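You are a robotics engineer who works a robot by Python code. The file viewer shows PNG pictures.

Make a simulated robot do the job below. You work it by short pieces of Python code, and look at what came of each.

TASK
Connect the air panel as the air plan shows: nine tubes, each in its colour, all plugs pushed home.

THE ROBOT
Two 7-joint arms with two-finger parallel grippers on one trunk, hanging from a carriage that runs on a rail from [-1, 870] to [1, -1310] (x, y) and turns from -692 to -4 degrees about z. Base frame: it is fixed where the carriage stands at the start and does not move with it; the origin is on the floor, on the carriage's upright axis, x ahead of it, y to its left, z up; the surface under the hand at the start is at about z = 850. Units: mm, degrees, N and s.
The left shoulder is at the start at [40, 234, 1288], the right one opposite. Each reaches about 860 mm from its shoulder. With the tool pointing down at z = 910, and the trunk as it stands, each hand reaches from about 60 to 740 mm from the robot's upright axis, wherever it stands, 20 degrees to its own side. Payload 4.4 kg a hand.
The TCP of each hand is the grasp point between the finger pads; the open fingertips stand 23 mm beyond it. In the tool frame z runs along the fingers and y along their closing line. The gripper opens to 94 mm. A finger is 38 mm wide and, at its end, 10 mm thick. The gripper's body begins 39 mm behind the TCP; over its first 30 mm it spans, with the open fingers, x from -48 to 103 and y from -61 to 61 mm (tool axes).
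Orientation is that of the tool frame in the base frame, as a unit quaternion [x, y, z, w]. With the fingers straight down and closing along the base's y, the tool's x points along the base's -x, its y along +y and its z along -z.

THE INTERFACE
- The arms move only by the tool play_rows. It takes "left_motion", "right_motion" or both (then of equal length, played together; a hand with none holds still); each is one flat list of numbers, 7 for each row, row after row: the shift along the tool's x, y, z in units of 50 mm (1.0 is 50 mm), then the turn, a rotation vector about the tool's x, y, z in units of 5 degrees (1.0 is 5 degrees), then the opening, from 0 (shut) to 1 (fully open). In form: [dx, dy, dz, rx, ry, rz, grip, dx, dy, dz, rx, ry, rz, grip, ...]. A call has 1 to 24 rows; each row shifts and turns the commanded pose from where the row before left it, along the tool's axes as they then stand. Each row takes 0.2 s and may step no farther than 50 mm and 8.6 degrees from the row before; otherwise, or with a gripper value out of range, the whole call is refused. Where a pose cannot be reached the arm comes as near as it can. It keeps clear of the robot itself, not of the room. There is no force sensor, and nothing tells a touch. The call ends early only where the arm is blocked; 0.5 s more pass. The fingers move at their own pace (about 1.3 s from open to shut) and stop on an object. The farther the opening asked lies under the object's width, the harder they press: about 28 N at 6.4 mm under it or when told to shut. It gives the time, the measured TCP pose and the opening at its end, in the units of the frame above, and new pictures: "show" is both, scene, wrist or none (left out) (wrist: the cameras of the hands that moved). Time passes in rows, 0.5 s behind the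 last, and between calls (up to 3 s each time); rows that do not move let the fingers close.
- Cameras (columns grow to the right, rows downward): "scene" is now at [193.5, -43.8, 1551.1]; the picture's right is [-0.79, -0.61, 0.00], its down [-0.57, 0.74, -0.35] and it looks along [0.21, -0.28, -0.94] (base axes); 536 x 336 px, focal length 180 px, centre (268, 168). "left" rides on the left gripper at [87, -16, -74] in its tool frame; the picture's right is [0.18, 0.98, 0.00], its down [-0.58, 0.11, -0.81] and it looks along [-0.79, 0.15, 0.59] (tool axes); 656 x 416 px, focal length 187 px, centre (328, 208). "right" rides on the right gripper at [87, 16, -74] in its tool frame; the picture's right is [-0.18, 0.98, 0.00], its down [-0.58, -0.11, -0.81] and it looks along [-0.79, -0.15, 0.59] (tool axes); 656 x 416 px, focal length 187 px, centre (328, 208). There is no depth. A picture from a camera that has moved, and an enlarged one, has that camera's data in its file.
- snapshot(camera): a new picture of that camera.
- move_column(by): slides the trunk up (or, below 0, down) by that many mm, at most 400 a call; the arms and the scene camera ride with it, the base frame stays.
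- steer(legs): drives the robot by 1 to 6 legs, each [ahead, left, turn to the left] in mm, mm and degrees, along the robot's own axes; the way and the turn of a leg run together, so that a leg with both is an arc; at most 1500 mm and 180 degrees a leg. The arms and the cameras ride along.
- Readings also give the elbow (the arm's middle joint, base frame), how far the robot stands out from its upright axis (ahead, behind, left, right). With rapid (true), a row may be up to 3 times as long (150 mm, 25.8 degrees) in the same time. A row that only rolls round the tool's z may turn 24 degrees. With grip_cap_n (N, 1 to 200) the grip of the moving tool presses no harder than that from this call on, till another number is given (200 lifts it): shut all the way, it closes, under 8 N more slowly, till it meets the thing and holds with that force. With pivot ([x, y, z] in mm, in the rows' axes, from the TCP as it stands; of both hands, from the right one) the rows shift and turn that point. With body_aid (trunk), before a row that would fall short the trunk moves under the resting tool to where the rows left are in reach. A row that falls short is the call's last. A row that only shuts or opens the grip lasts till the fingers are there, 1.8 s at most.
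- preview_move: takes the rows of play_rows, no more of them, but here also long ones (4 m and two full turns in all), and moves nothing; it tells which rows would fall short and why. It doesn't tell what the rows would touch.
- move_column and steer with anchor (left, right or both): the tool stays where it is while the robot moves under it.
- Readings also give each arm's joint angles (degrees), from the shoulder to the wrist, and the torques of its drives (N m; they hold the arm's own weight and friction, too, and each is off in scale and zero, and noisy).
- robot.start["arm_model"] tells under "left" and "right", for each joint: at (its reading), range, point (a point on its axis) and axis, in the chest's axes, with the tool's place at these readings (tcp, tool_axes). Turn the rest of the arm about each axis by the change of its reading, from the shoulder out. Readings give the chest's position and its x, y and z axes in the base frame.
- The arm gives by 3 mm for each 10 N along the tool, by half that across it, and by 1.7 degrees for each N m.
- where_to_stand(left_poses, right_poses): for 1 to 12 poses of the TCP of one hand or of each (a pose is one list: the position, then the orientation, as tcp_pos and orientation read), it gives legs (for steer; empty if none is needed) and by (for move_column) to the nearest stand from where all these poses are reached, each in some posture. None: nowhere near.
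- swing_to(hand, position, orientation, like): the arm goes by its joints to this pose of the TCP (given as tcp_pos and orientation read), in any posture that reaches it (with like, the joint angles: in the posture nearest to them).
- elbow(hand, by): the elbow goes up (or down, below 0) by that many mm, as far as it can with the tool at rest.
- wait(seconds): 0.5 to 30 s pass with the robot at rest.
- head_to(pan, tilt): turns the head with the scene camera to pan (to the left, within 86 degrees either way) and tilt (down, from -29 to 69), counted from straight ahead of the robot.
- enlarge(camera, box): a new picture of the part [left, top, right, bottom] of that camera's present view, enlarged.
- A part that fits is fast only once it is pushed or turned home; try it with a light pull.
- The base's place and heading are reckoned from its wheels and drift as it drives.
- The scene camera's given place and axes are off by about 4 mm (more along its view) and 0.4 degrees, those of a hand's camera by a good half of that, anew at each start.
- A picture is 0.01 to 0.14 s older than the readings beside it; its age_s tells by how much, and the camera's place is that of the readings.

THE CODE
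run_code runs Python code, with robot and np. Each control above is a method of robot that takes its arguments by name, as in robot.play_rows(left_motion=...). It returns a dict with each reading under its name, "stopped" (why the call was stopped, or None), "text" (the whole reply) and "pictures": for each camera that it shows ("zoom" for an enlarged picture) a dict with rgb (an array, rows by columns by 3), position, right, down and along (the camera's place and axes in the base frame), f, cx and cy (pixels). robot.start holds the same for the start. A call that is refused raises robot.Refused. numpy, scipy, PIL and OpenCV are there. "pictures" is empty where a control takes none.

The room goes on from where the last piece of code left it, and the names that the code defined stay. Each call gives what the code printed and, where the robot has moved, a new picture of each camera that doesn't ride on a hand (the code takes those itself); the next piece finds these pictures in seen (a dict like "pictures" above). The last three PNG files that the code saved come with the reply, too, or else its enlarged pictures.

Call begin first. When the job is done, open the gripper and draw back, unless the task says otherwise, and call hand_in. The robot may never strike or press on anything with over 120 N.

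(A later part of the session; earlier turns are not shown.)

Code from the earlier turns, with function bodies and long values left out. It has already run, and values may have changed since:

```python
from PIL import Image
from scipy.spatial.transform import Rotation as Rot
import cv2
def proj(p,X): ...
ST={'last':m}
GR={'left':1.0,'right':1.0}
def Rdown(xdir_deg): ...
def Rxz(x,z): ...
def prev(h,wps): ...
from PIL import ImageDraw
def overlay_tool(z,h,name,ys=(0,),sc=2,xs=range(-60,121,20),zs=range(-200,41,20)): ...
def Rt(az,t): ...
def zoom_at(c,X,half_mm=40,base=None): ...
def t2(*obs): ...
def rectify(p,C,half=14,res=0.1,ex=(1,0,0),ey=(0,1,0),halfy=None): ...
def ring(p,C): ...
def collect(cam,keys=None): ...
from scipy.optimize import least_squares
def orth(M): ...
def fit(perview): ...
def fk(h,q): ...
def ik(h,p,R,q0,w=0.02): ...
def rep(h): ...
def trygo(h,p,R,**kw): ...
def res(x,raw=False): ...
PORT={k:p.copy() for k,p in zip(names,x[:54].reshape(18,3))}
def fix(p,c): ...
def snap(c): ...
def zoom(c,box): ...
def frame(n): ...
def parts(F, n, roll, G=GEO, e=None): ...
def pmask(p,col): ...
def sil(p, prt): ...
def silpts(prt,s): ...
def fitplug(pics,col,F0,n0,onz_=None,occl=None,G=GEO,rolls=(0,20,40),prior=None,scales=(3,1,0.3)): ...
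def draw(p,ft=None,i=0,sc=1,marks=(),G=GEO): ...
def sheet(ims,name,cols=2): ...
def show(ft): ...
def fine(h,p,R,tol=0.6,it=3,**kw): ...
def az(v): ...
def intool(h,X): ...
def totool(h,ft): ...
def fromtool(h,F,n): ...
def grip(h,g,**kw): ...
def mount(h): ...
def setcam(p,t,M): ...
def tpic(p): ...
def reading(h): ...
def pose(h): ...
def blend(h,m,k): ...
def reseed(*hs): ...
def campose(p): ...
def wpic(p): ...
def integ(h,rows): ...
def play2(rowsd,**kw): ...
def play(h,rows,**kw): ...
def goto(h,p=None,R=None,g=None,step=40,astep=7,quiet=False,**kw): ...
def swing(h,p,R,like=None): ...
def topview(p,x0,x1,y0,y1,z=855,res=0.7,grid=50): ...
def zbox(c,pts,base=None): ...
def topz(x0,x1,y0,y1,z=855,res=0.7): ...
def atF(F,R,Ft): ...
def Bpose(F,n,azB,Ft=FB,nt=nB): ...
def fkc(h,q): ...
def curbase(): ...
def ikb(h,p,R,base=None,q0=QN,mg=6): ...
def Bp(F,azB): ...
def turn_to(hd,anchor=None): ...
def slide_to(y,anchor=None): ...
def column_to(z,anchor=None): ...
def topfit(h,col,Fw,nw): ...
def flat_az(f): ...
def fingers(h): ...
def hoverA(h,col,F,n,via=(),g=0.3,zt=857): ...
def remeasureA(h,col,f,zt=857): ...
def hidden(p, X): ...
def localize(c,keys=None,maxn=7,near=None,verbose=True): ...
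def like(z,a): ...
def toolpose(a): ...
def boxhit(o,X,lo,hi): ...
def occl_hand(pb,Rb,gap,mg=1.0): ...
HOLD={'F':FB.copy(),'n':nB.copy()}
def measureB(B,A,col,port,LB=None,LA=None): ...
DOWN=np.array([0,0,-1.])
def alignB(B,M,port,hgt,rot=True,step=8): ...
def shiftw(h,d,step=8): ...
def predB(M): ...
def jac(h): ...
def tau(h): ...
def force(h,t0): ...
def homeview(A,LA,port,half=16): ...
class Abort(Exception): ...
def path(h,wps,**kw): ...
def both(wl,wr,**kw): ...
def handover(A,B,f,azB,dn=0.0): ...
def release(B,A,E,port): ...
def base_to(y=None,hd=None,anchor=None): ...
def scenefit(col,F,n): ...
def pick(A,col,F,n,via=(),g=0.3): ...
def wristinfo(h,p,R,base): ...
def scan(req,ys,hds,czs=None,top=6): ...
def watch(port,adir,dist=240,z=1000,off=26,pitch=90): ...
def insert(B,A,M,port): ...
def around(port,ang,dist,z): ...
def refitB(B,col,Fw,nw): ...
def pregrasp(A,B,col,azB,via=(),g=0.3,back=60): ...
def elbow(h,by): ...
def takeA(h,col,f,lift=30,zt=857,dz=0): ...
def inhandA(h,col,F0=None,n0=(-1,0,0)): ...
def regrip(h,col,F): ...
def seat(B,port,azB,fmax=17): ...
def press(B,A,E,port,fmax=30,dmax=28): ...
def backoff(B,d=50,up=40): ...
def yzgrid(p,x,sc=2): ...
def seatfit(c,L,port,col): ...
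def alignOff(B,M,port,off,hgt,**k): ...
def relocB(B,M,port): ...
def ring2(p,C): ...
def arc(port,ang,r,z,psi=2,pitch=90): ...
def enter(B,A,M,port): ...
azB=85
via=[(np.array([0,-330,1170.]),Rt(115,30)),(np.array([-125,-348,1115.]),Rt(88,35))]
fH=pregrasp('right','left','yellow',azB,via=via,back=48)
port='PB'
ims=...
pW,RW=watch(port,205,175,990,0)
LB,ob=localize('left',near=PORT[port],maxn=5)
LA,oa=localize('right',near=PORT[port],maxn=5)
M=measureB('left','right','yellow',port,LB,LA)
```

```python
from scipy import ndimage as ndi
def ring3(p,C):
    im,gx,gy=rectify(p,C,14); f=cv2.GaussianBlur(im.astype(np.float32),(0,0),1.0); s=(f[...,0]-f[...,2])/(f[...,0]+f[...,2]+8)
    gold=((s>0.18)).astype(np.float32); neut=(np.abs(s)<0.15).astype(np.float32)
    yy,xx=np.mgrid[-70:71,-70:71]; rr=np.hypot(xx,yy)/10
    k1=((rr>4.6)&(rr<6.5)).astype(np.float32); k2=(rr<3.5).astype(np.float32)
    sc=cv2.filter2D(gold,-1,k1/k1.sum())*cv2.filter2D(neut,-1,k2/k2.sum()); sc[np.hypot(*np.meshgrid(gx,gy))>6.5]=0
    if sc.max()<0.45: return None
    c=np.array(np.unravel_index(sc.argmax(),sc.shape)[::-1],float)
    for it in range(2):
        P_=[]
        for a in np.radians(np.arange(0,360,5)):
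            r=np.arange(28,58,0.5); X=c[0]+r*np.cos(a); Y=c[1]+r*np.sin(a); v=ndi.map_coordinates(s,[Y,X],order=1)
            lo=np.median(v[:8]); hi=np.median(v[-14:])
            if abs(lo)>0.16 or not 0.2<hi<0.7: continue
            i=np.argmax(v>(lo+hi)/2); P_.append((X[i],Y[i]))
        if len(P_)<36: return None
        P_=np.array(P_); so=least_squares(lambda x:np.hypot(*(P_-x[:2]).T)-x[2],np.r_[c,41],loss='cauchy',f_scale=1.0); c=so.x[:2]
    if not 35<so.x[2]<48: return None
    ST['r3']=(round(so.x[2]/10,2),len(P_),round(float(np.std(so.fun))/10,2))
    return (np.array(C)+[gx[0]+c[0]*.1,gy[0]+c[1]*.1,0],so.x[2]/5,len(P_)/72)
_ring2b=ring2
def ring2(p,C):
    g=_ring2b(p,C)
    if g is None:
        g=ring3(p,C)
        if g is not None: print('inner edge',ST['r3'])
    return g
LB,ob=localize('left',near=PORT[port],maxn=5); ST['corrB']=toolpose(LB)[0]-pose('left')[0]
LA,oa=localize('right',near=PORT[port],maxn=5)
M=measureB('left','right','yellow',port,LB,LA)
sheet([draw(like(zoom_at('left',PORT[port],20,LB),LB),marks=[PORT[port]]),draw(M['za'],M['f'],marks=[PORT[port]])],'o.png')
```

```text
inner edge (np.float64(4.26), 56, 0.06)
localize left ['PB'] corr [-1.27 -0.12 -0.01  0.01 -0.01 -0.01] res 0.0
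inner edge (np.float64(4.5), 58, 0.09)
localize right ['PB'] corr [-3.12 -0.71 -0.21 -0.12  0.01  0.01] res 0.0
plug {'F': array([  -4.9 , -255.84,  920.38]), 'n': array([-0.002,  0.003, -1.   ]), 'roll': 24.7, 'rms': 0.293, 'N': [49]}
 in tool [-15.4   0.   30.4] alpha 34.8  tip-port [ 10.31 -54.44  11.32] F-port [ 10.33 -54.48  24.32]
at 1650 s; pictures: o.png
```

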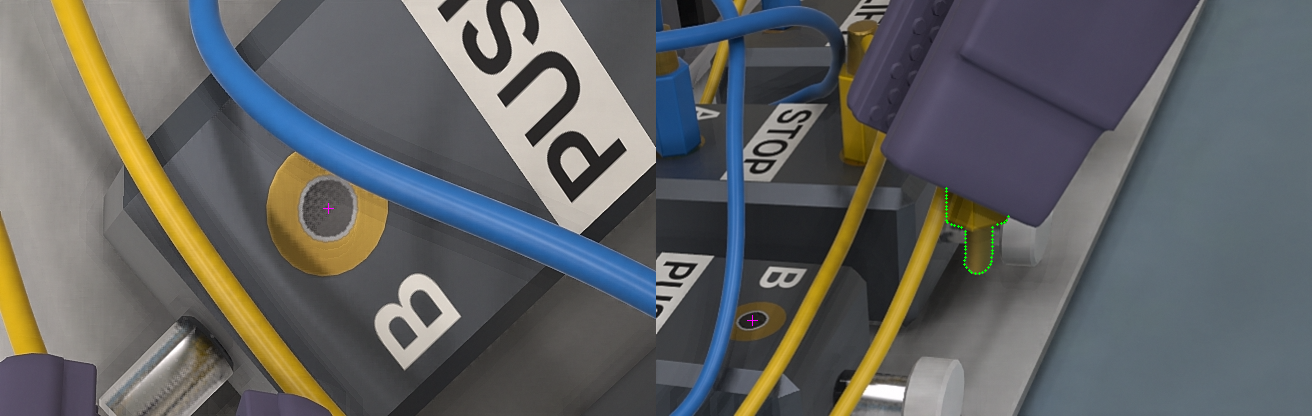

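```python
alignOff('left',M,port,(10,-22),4,step=5); M=relocB('left',M,port)
ims=[draw(like(zoom_at('right',PORT[port]+[0,0,20],45,LA),LA),marks=[PORT[port]]),draw(zoom_at('left',PORT[port],45))]
alignOff('left',M,port,(0,14),4,step=4,rot=False); M=relocB('left',M,port)
ims+=[draw(like(zoom_at('right',PORT[port]+[0,0,20],45,LA),LA),marks=[PORT[port]]),draw(zoom_at('left',PORT[port],45))]
alignOff('left',M,port,(0,0),4,step=4,rot=False); M=relocB('left',M,port)
ims+=[draw(like(zoom_at('right',PORT[port]+[0,0,20],45,LA),LA),marks=[PORT[port]]),draw(zoom_at('left',PORT[port],45))]
sheet(ims,'o.png')
```

```text
localize left ['PB'] corr [-0.78 -0.53 -0.01  0.   -0.01 -0.  ] res 0.0
tip-port [ 10.67 -23.2    3.64]
localize left no rings
tip-port [-0.41 14.45  3.83]
localize left no rings
tip-port [ 0.19 -0.24  4.26]
at 1655 s; pictures: scene, o.png
```

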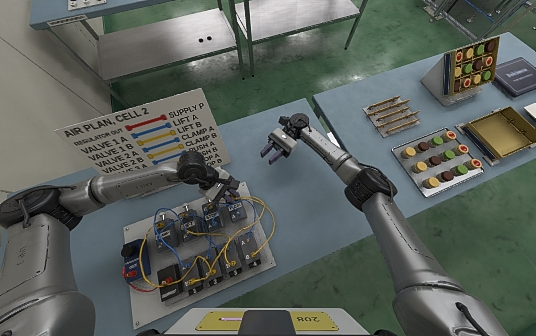

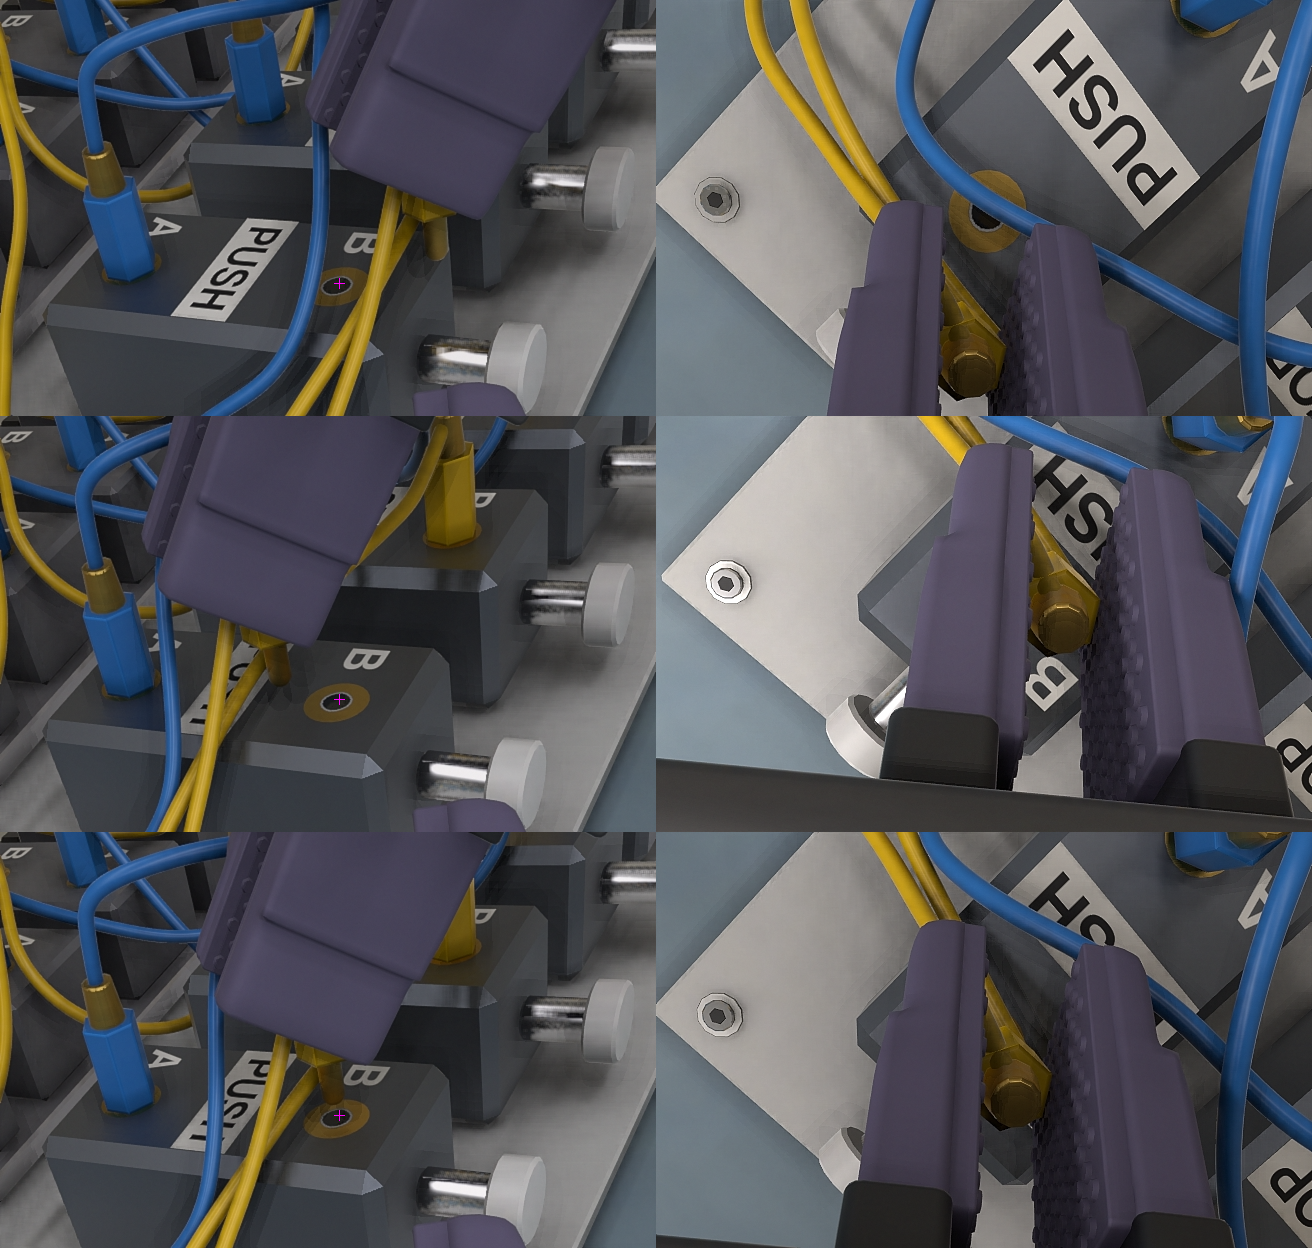

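```python
alignOff('left',M,port,(5,-42),8,step=6,rot=False)
Fb=PORT[port]+[0,-40,20]-ST['corrB']
path('left',[Bpose(Fb,DOWN,92,HOLD['F'],HOLD['n'])],step=8)
M=relocB('left',M,port)
za=like(zoom_at('right',PORT[port]+[0,-10,20],45,LA),LA); zb=like(zoom_at('left',PORT[port],35,M['LB']),M['LB'])
sheet([draw(za,marks=[PORT[port]]),draw(zb,marks=[PORT[port]]),draw(snap('left'))],'o.png')
```

```text
left at [ -14.6 -244.2  950.3] err [-0.3  1.3  0.5] ang 0.14 gap 13.7 J [61, 41, -84, 105, -78, 84, -95] elb [306, -290, 1137]
localize left ['PB'] corr [-1.15  0.61 -0.    0.01 -0.01 -0.  ] res 0.0
tip-port [ -0.46 -38.74   7.35]
at 1659 s; pictures: scene, o.png
```

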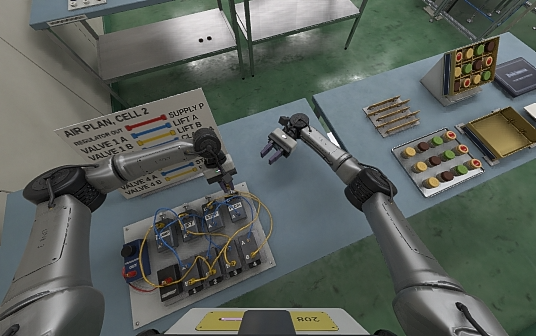

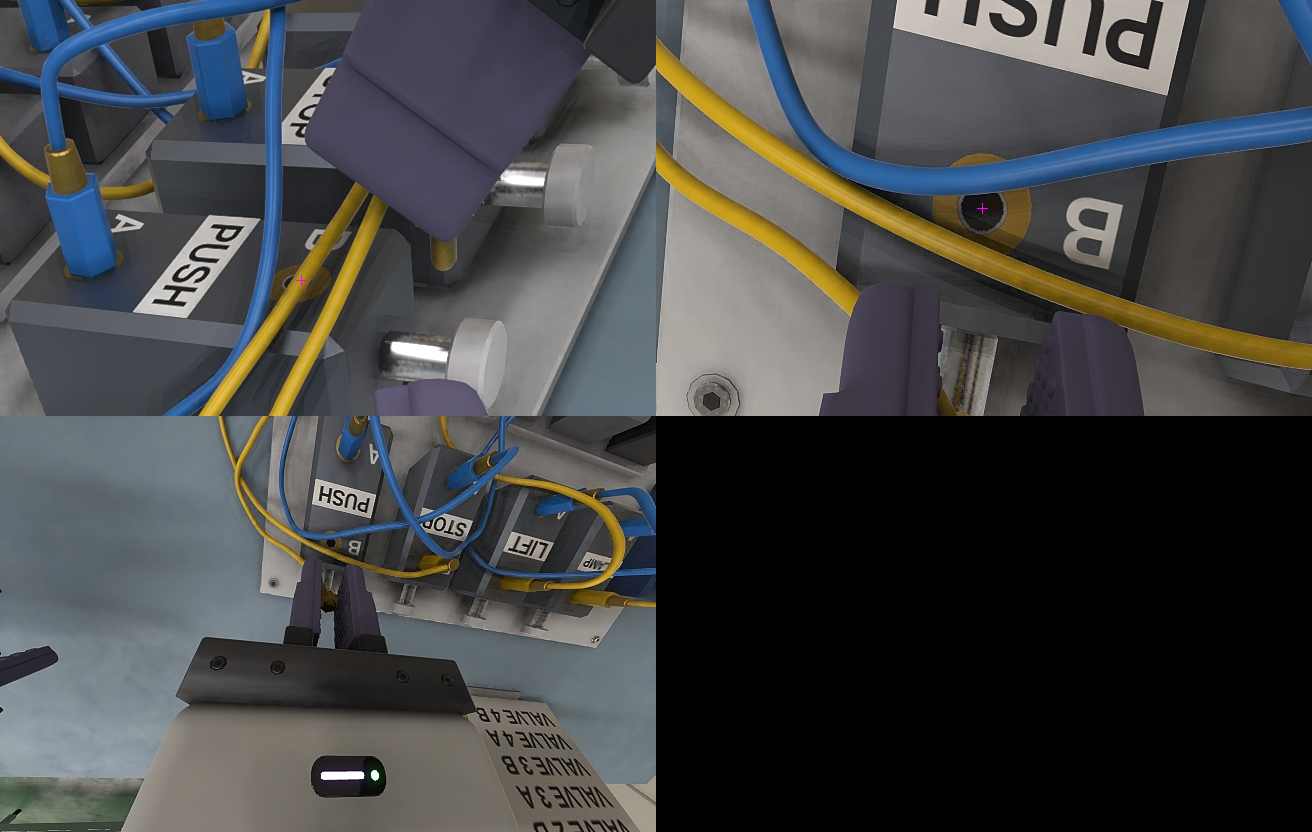

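```python
def rayd(p,u,v):
    d=np.array(p['right'])*(u-p['cx'])/p['f']+np.array(p['down'])*(v-p['cy'])/p['f']+np.array(p['along']); return d/np.linalg.norm(d)
def online(pl,uv,pr,a,b):
    n=np.cross(rayd(pr,*a),rayd(pr,*b)); d=rayd(pl,*uv); t=((pr['position']-pl['position'])@n)/(d@n); return pl['position']+t*d
for uv in [(194,190),(254,225),(314,252),(394,287),(464,312)]: print(online(zb,uv,za,(358,190),(240,372)).round(1))
print(PORT[port])
```

```text
[ -37.5 -203.2  898.6]
[ -27.1 -206.8  903.6]
[ -17.1 -209.2  906.9]
[  -4.  -212.1  911. ]
[   7.5 -213.7  913.5]
[ -15.23  -201.352  896.059]
at 1659 s; pictures: none, as the robot has not moved
```

```python
for uv,a,b in [((234,174),(268,280),(248,345)),((294,180),(273,180),(266,295)),((374,166),(275,100),(270,250))]: print(online(zb,uv,za,a,b).round(1))
def Bat(F,a_): return Bpose(np.array(F,float)-ST['corrB'],DOWN,a_,HOLD['F'],HOLD['n'])
path('left',[Bat([-15,-243,945],98),Bat([-17,-201.5,945],100)],step=8)
ims=[draw(like(zoom_at('right',PORT[port]+[0,-10,20],45,LA),LA),marks=[PORT[port]])]
path('left',[Bat([-17,-201.5,912],100)],step=4)
ims+=[draw(like(zoom_at('right',PORT[port]+[0,-10,20],45,LA),LA),marks=[PORT[port]]),draw(zoom_at('left',PORT[port],45))]
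sheet(ims,'o.png')
```

```text
[ -31.4 -200.2  904.4]
[ -23.1 -201.1  921.3]
[ -13.  -197.8  926.2]
left at [ -14.6 -205.2  978.6] err [ 0.4  1.5 -0.1] ang 0.29 gap 13.8 J [62, 44, -84, 116, -79, 79, -80] elb [324, -287, 1143]
left at [ -14.9 -206.   946.6] err [0.1 0.7 0.9] ang 0.28 gap 13.8 J [59, 43, -85, 113, -82, 77, -83] elb [322, -286, 1126]
at 1663 s; pictures: scene, o.png
```

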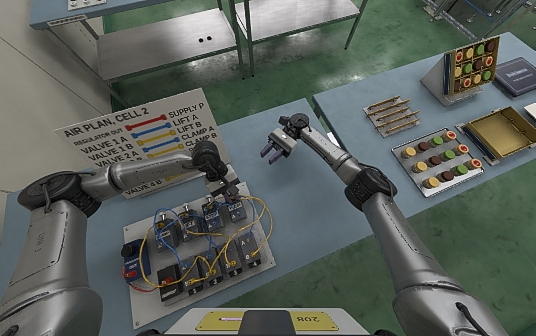

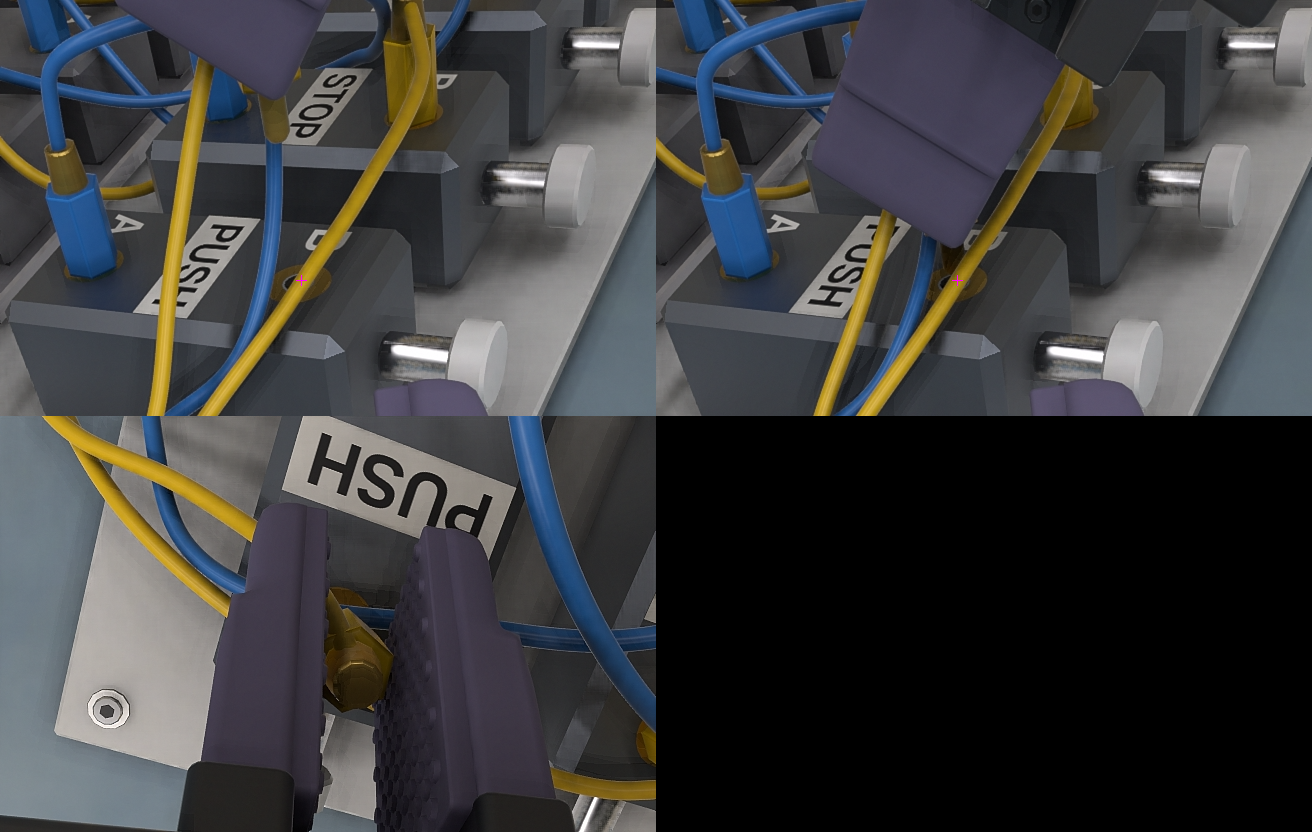

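```python
path('left',[Bat([-22,-245,912],100)],step=5)
ims=[draw(like(zoom_at('right',PORT[port]+[0,-20,10],55,LA),LA),marks=[PORT[port]]),draw(zoom_at('left',PORT[port]+[0,-25,0],55))]
path('left',[Bat([-20,-243,945],104),Bat([-5,-262,945],120)],step=8)
ims+=[draw(like(zoom_at('right',PORT[port]+[0,-20,10],55,LA),LA),marks=[PORT[port]]),draw(zoom_at('left',PORT[port]+[0,-15,0],55))]
sheet(ims,'o.png')
```

```text
left at [ -19.  -250.7  945.1] err [ 1.  -0.5 -0.6] ang 0.5 gap 13.7 J [61, 42, -84, 105, -79, 80, -89] elb [315, -289, 1134]
left at [  -0.1 -267.3  978.8] err [ 1.4 -0.6  0.1] ang 0.32 gap 13.8 J [62, 50, -81, 111, -77, 72, -74] elb [365, -277, 1154]
at 1668 s; pictures: scene, o.png
```

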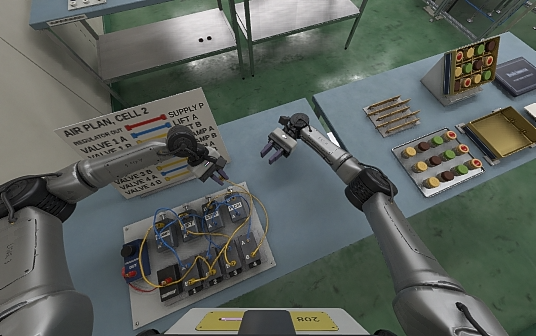

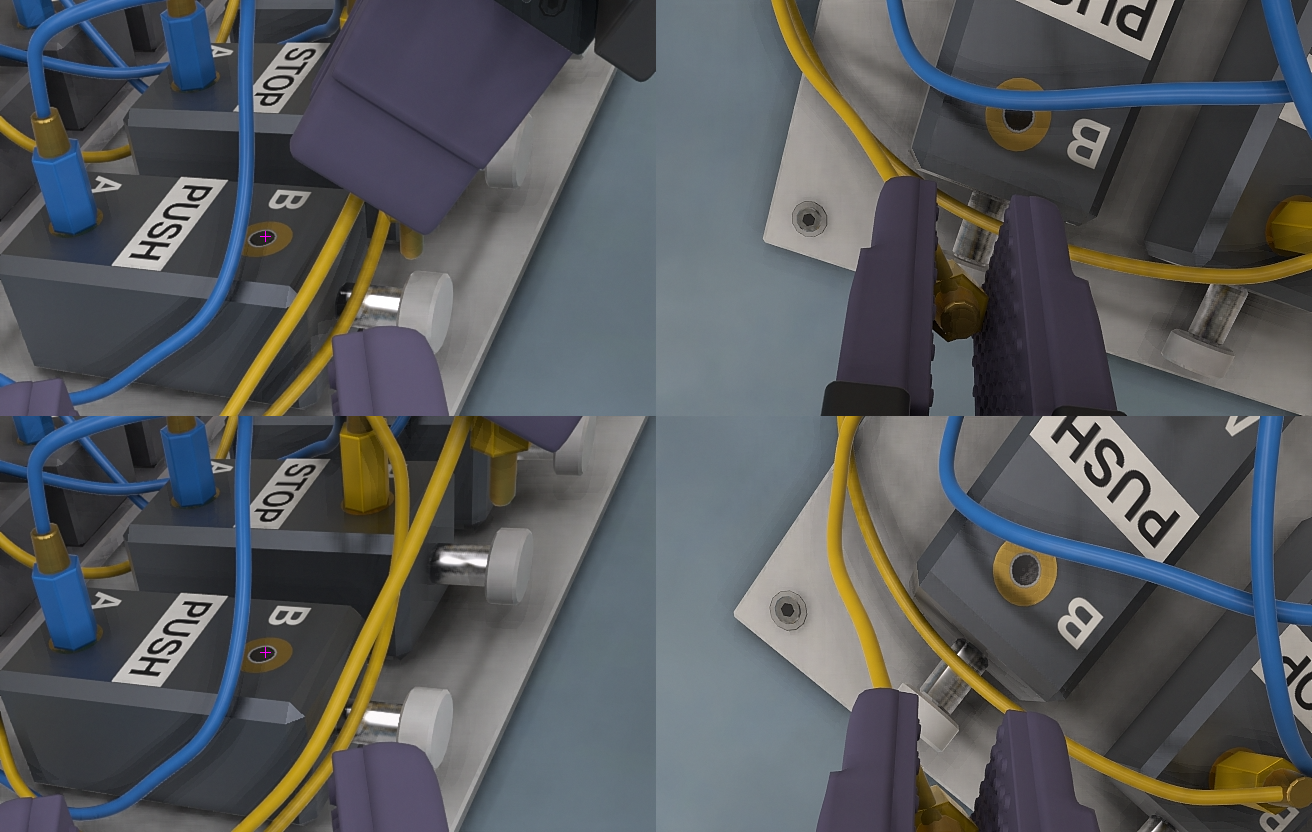

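```python
path('left',[Bat([-2,-240,935],126),Bat([-3,-222,916],128)],step=6)
M=relocB('left',M,port)
alignB('left',M,port,6,step=4); M=relocB('left',M,port)
t,Mm=mount('left'); LBf=setcam(snap('left'),M['pb']+M['Rb'].apply(t),M['Rb'].as_matrix()@Mm)
M1=M; LA2,oa=localize('right',near=PORT[port],maxn=5); LA=LA2 if oa else LA
M=measureB('left','right','yellow',port,LBf,LA)
sheet([draw(like(zoom_at('left',PORT[port],35,LBf),LBf),marks=[PORT[port]]),draw(M['za']),draw(M['za'],M['f'],marks=[PORT[port]])],'o.png')
```

```text
left at [   1.7 -226.1  950.8] err [0.6 0.2 1.1] ang 0.11 gap 13.8 J [57, 52, -83, 118, -85, 63, -62] elb [376, -260, 1139]
localize left ['PB'] corr [-0.64 -0.03 -0.    0.01 -0.01 -0.  ] res 0.0
tip-port [ 12.75 -21.62   7.08]
localize left no rings
tip-port [-0.15 -0.02  5.88]
localize right ['PB'] corr [-2.15 -0.95 -0.18 -0.1   0.01  0.01] res 0.0
plug {'F': array([ -15.01, -201.85,  915.91]), 'n': array([-0.003,  0.002, -1.   ]), 'roll': 25.1, 'rms': 0.219, 'N': [38]}
 in tool [-15.4   0.   29.2] alpha 34.7  tip-port [ 0.19 -0.47  6.85] F-port [ 0.22 -0.5  19.85]
at 1672 s; pictures: scene, o.png
```

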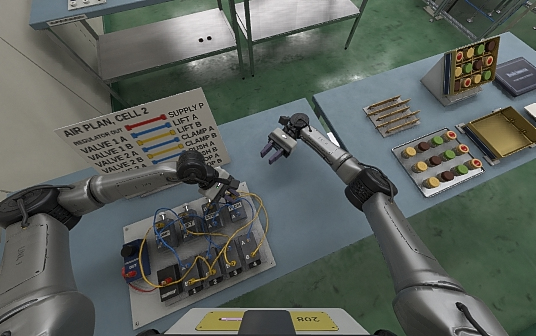

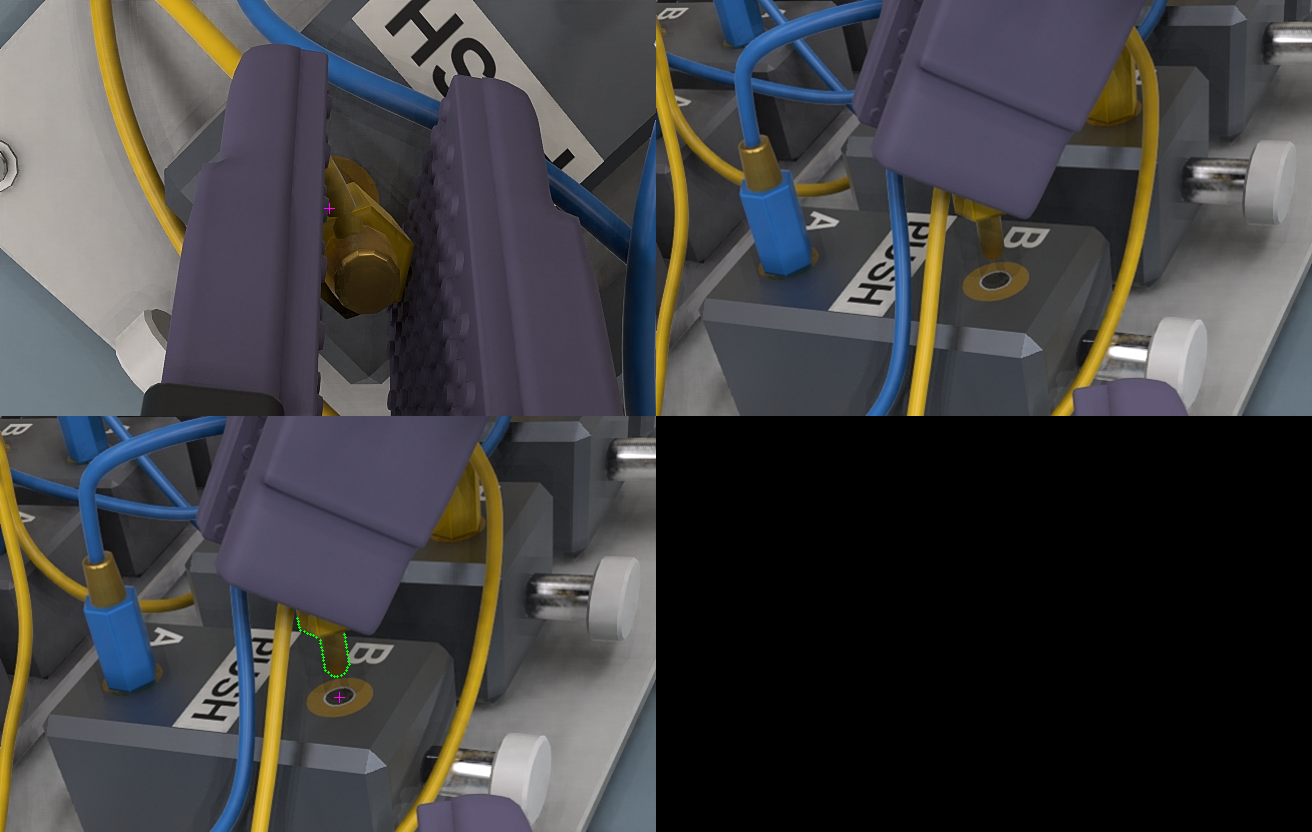

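```python
M['Ft']=(2*M['Ft']+M1['Ft'])/3
insert('left','right',M,port)
```

```text
localize left no rings
tip-port [ 0.46 -0.02  4.47]
after 8 mm: dz -6.2 F [-1.7 -0.5  2. ]
press [(5, -9.3, 9.2), (8, -12.8, 10.3), (11, -14.9, 12.2), (13, -14.9, 16.7), (15, -14.9, 22.1)]
pull [(0.0, -0.5), (0.1, -5.7)]
last press 0.0 [ 2.1  4.5 24.2]
relaxed [-2.  -1.  -0.3]
left gap 25.7 None
left at [  19.9 -243.3  969.2] err [ 1.3  1.3 -0.1] ang 0.2 gap 25.5 J [59, 55, -82, 118, -82, 65, -65] elb [395, -260, 1157]
at 1684 s; pictures: scene, o.png
```

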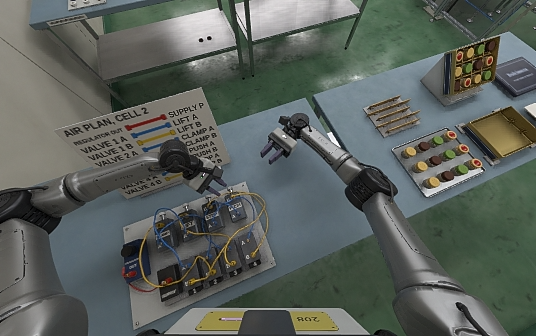

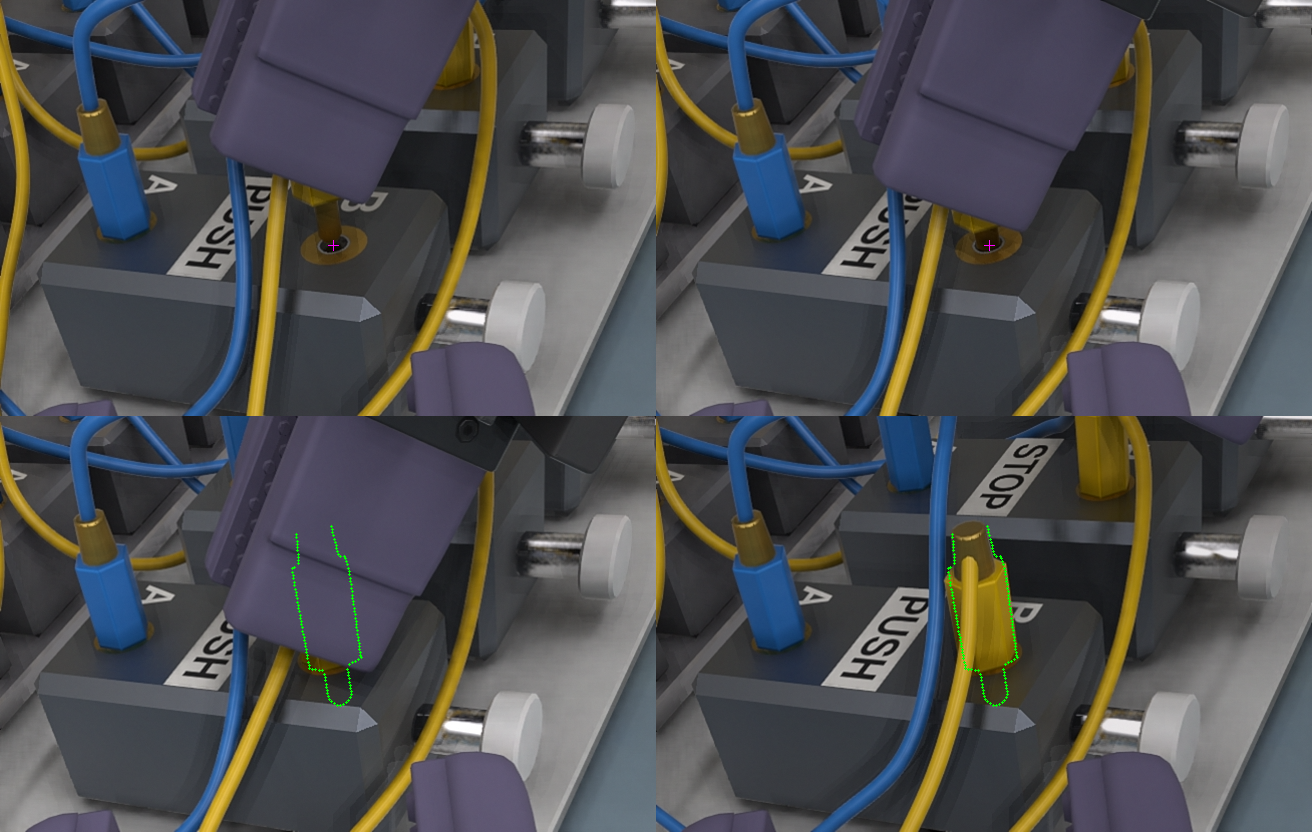

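```python
path('left',[(np.array([45,-275,1000.]),Rt(128,35)),(np.array([80,-300,1120.]),Rt(130,35)),(np.array([250,-330,1190.]),Rt(150,25))],step=40)
def Rroll(az_,pitch,roll): return Rt(az_,pitch)*Rot.from_rotvec([0,0,np.radians(roll)])
def campos(h,p,R): return p+R.apply(mount(h)[0])
for roll in (90,-90):
    R=Rroll(0,84,roll); p=np.array([-170,-170,935.]); print(roll,campos('right',p,R),ikb('right',p,R,q0=np.array([50,20,-64,70,-30,70,-100+roll])))
```

```text
left at [ 249.6 -329.  1188.6] err [-0.4  1.  -1.4] ang 0.34 gap 25.5 J [75, 89, -64, 116, -62, 90, -68] elb [534, -134, 1279]
90 [-240.677 -256.378  926.936] (array([ 34.,  36., -67.,  96., -46.,  57.,  -6.]), 0.0, array([-485.,  111., 1019.]))
-90 [-237.456  -83.622  957.583] (array([   7.,    3.,  -11.,   97.,  -90.,  101., -166.]), 7.0, array([-272.,  149.,  909.]))
at 1686 s; pictures: scene
```

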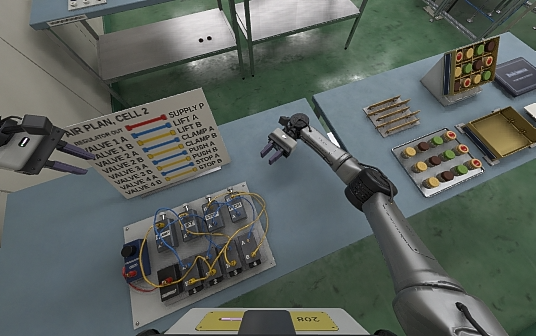

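```python
GR['right']=0.1
path('right',[(np.array([-200,-250,1000.]),Rroll(10,84,0)),(np.array([-190,-220,990.]),Rroll(0,84,90)),(np.array([-160,-205,933.]),Rroll(0,84,90))],step=25)
def sideview(c,port,half=13,res=0.12,up=10):
    a=wpic(snap(c)); X=PORT[port]+[0,0,up]; u=proj(a,X)
    if not(0<u[0]<656 and 0<u[1]<416): return Image.new('RGB',(int(2*half/res)+1,int(2*22/res)+1))
    z=like(zoom_at(c,X,24,a),a); v=X-a['position']; v/=np.linalg.norm(v); ex=np.cross(v,[0,0,1.]); ex/=np.linalg.norm(ex); ey=np.cross(v,ex)
    im,_,_=rectify(z,X,half,res,ex,ey,22); im=Image.fromarray(im); ImageDraw.Draw(im).text((3,3),port+' el %d d %d'%(np.degrees(-np.arcsin(v[2])),np.linalg.norm(X-a['position'])),fill='white'); return im
def strip(ims,name,cols=4):
    w=max(i.width for i in ims); h=max(i.height for i in ims); o=Image.new('RGB',(w*cols,h*((len(ims)+cols-1)//cols)))
    for k,i in enumerate(ims): o.paste(i,((k%cols)*w,(k//cols)*h))
    o.save(name)
strip([sideview('right',k,18) for k in ['PB','SB','LB','CB','PA','SA','LA','CA']],'o.png')
sheet([draw(snap('right'))],'o2.png')
```

```text
right at [-159.5 -206.5  930.5] err [ 0.5 -1.5 -2.5] ang 0.28 gap 9.2 J [47, 32, -82, 89, -31, 52, -15] elb [-488, 53, 1054]
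at 1691 s; pictures: scene, o.png, o2.png
```

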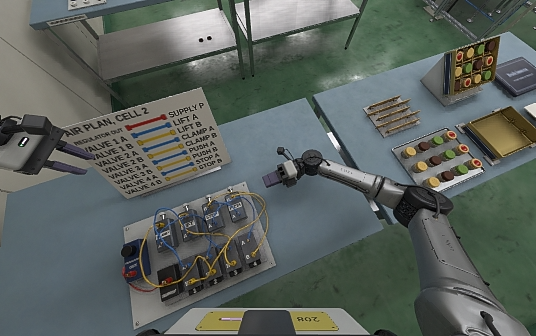

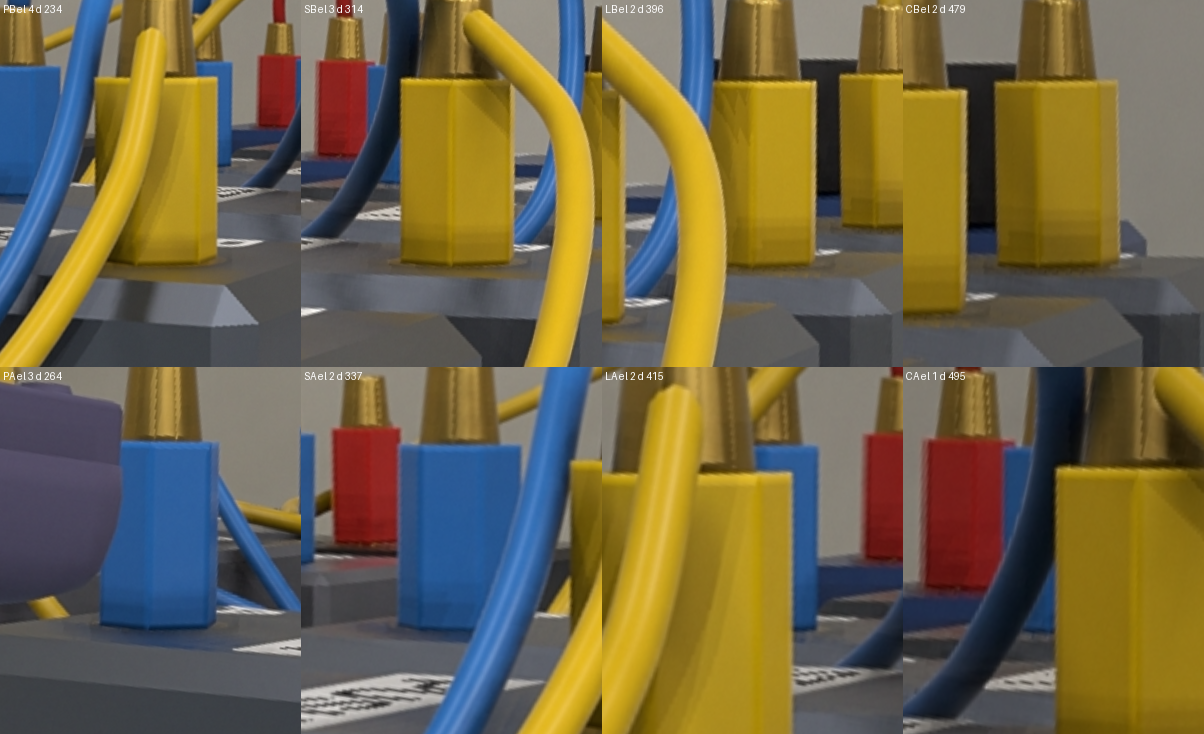

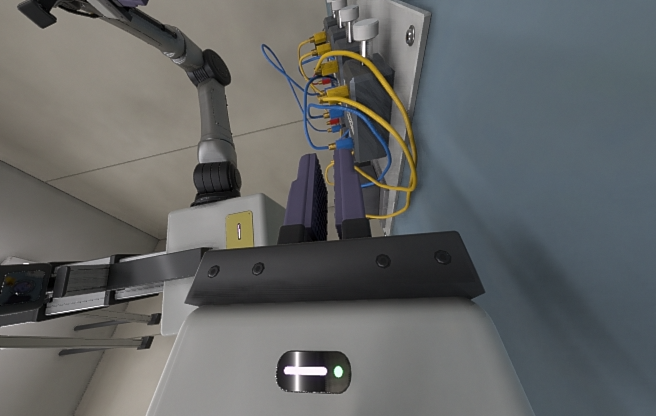

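```python
path('right',[(np.array([-175,-135,933.]),Rroll(-5,84,90))],step=25)
ims=[sideview('right',k,18) for k in ['LA','CA','OUT','P']]
path('right',[(np.array([-185,-40,933.]),Rroll(-5,84,90))],step=25)
ims+=[sideview('right',k,18) for k in ['4A','3A','2A','1A','OUT','3B','2B','1B']]
strip(ims,'o.png')
```

```text
right at [-175.6 -134.3  935.2] err [-0.6  0.7  2.2] ang 0.18 gap 9.2 J [41, 43, -81, 104, -32, 42, -16] elb [-524, 123, 1060]
right at [-183.8  -40.2  934. ] err [ 1.2 -0.2  1. ] ang 0.18 gap 9.2 J [33, 54, -82, 117, -34, 39, -21] elb [-551, 193, 1076]
at 1693 s; pictures: scene, o.png
```

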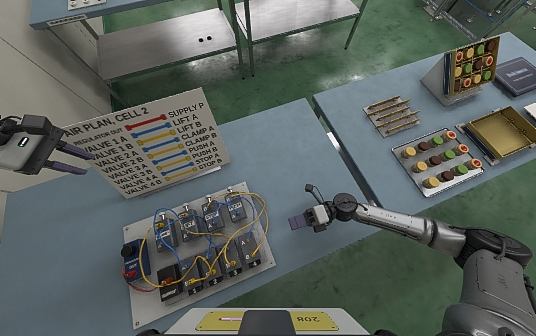

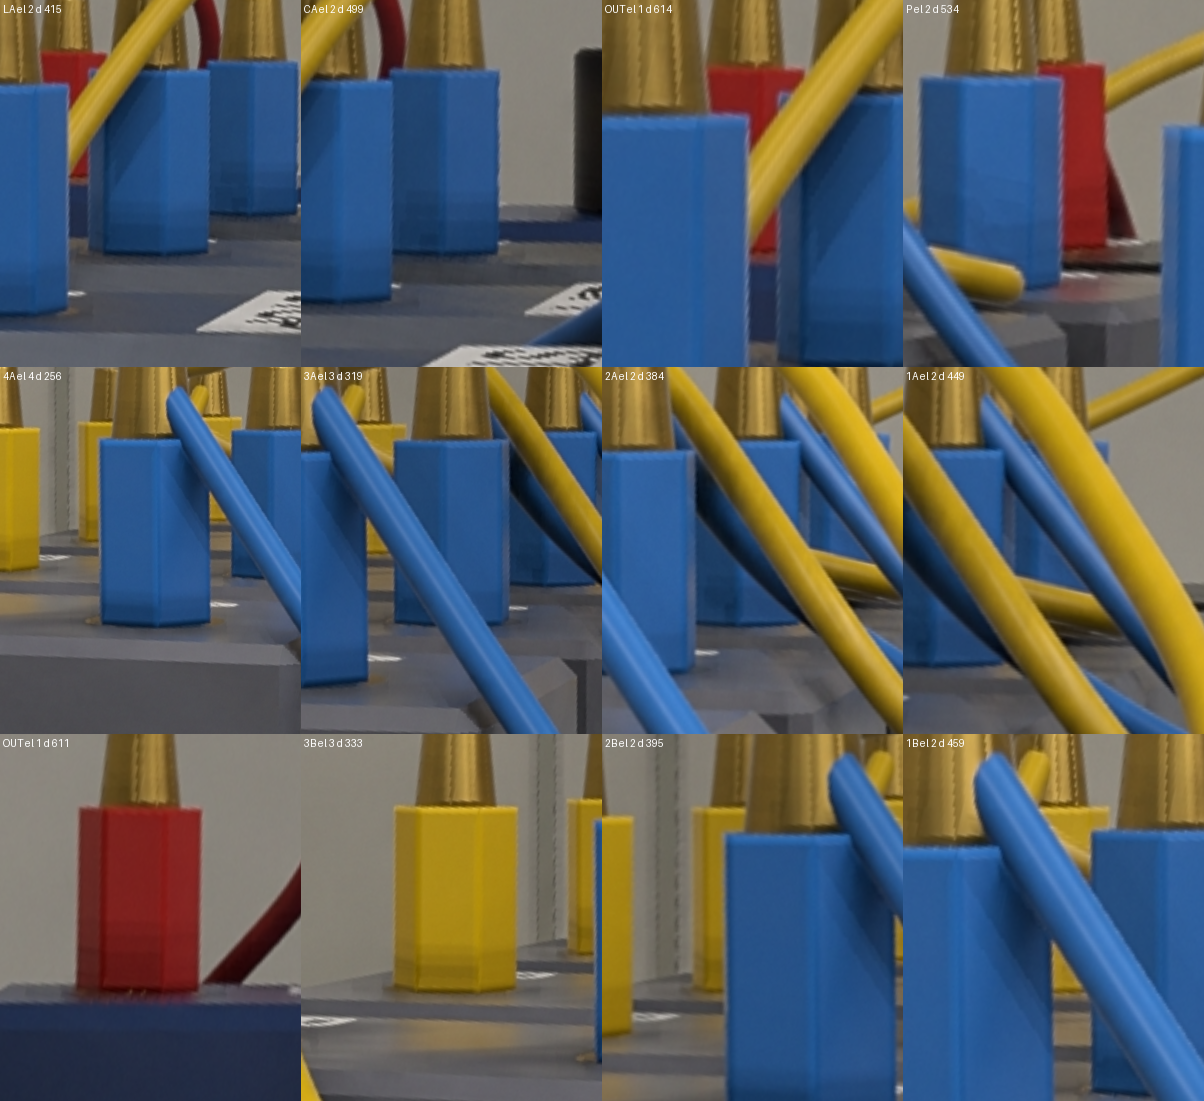

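```python
path('right',[(np.array([-200,-40,1010.]),Rroll(-15,84,90))],step=25)
base_to(560,-92)
rep('left'); rep('right')
R=Rroll(-62,84,90); p=np.array([-30,150,925.])-R.apply(mount('right')[0]); print(p)
path('right',[(p+[-40,30,60],Rroll(-50,84,90)),(p,R)],step=25)
strip([sideview('right',k,18) for k in ['3B','2B','1B','P','3A','2A','1A','OUT']],'o.png'); sheet([draw(snap('right'))],'o2.png')
```

```text
right at [-200.7  -40.5 1010.3] err [-0.7 -0.5  0.3] ang 0.32 gap 9.2 J [36, 63, -80, 130, -31, 26, -16] elb [-575, 222, 1123]
slide [ 558.7 -111.7 1275.3] None [251.6, 65.0, 1187.9] [-200.2, 352.3, 1011.1]
turn [ 558.5  -92.  1275.4] None [403.4, 179.0, 1188.8] [-118.3, 296.7, 1011.9]
left [403.4, 179.0, 1188.8] [0.085, 0.972, 0.018, -0.217] J [75.2, 89.0, -64.9, 116.7, -62.1, 90.1, -68.0] elb [605.3, 459.3, 1279.9] gap 25.5 stop None
right [-118.3, 296.7, 1011.9] [0.549, -0.501, 0.452, -0.493] J [36.3, 63.3, -80.1, 130.9, -31.6, 27.1, -16.5] elb [-562.8, 420.3, 1123.6] gap 9.2 stop None
[ 79.449 128.148 933.064]
right at [ 79.  127.9 931.3] err [-0.4 -0.2 -1.8] ang 0.09 gap 9.2 J [25, 15, -76, 104, -49, -49, -12] elb [-312, 365, 943]
at 1702 s; pictures: scene, o.png, o2.png
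```

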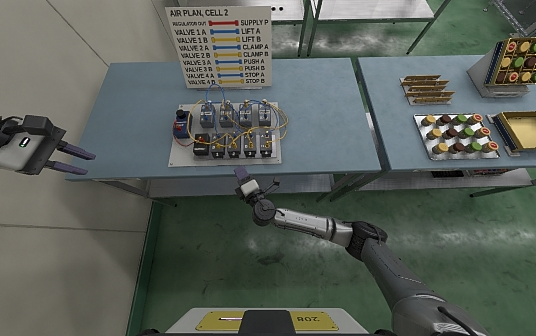

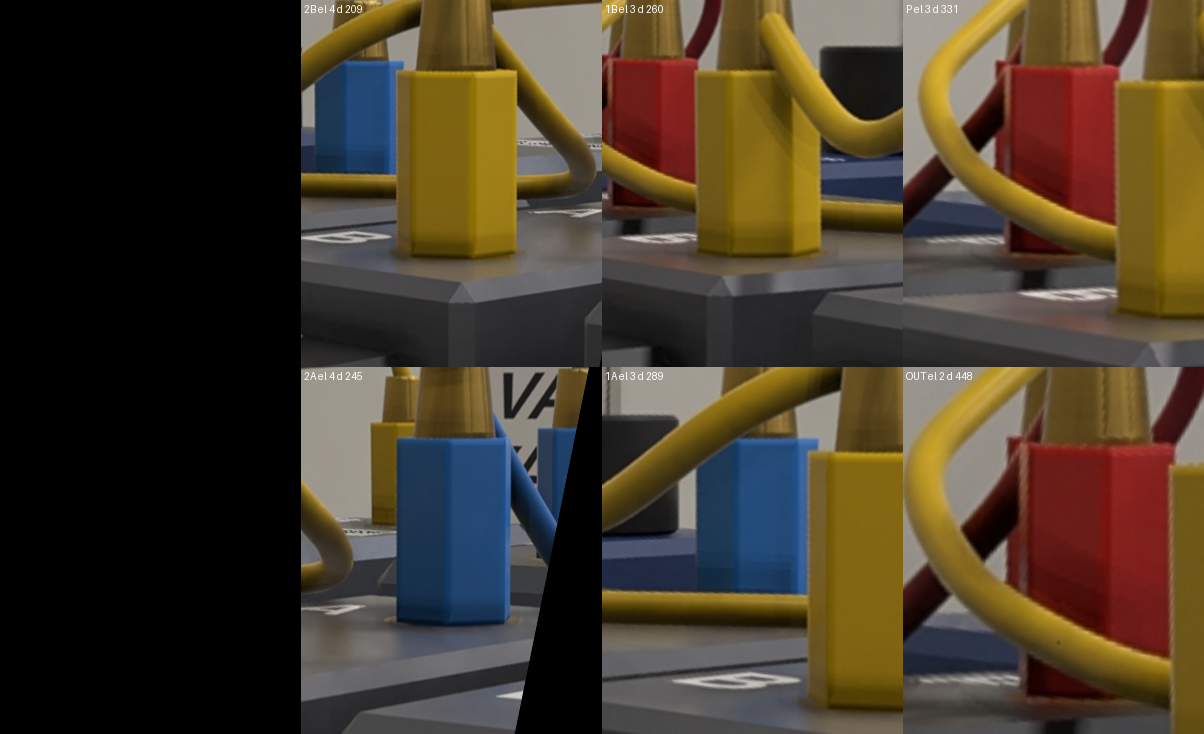

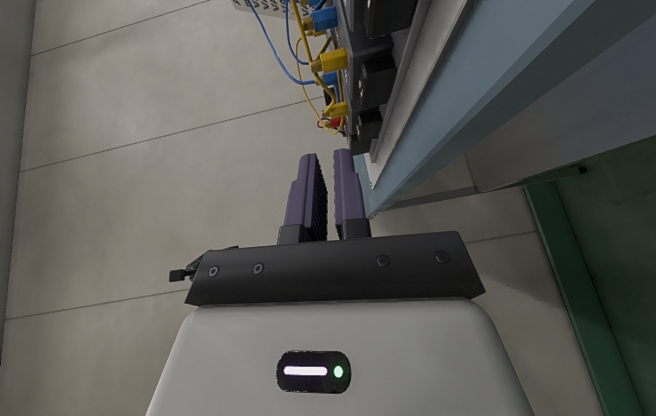

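```python
R=Rroll(-62,84,90); p=np.array([-130,150,925.])-R.apply(mount('right')[0])
path('right',[(p,R)],step=25)
ims=[sideview('right',k,18) for k in ['4B','3B']]
R=Rroll(-66,84,90); p=np.array([130,140,918.])-R.apply(mount('right')[0]); print(p)
path('right',[(p+[0,20,5],R),(p,R)],step=25)
ims+=[sideview('right',k,18) for k in ['P','OUT']]
strip(ims,'o.png'); strip([sideview('right','P',14,0.05,6)],'o2.png',1)
```

```text
right at [-20.6 130.6 933.4] err [-0.   2.5  0.3] ang 0.25 gap 9.2 J [24, 30, -74, 113, -49, -45, -7] elb [-401, 385, 972]
[237.658 110.566 926.064]
right at [237.1 110.5 925.6] err [-0.6 -0.1 -0.5] ang 0.41 gap 9.2 J [27, -10, -77, 75, -56, -51, -7] elb [-144, 351, 960]
at 1706 s; pictures: scene, o.png, o2.png
```

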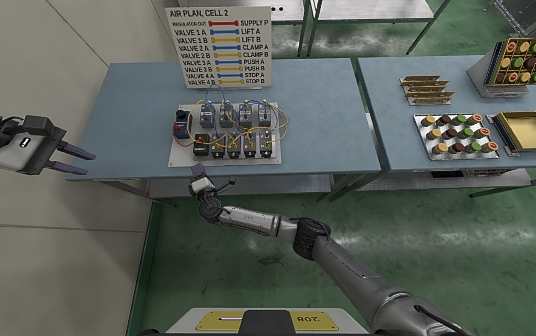

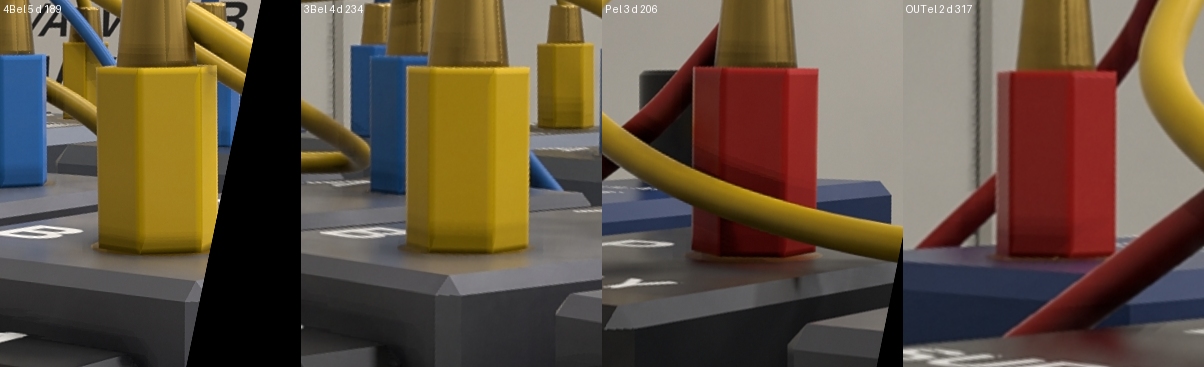

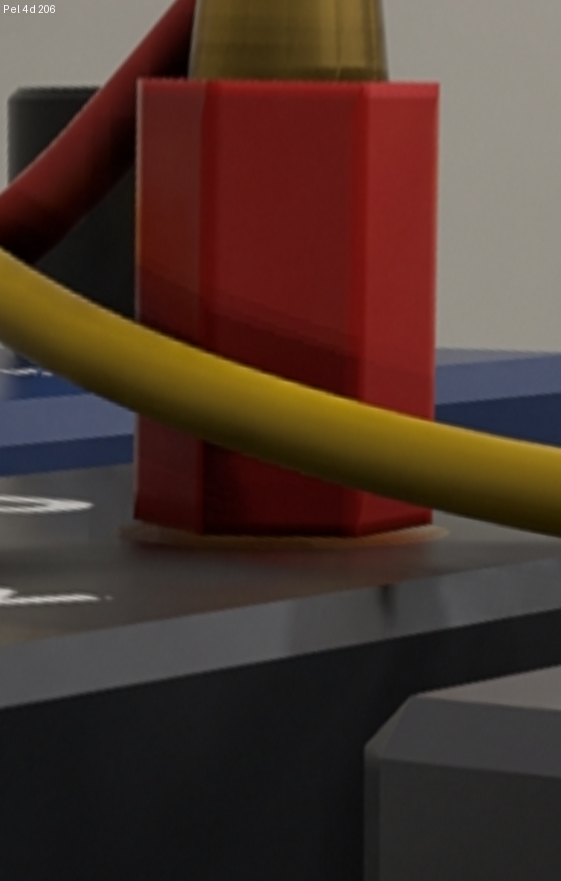

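```python
GR['left']=0.0; R=Rdown(160); T=PORT['P']+[0,0,32+23]
path('left',[(np.array([300,60,1130.]),Rt(165,10)),(T+[0,0,70],R),(T+[0,0,14],R)],step=25)
a=wpic(snap('left')); z=wpic(zoom_at('left',PORT['P']+[0,0,30],35,a))
sheet([draw(z,marks=[PORT['P']+[0,0,32],PORT['P']]),draw(zoom_at('right',PORT['P']+[0,0,35],40)),draw(snap('left'))],'o.png')
```

```text
left at [247.9 -29.  963.4] err [ 0.2  0.5 -1.8] ang 0.23 gap 0.0 J [68, 42, -81, 84, -105, 83, -65] elb [449, 220, 1171]
at 1709 s; pictures: scene, o.png
```

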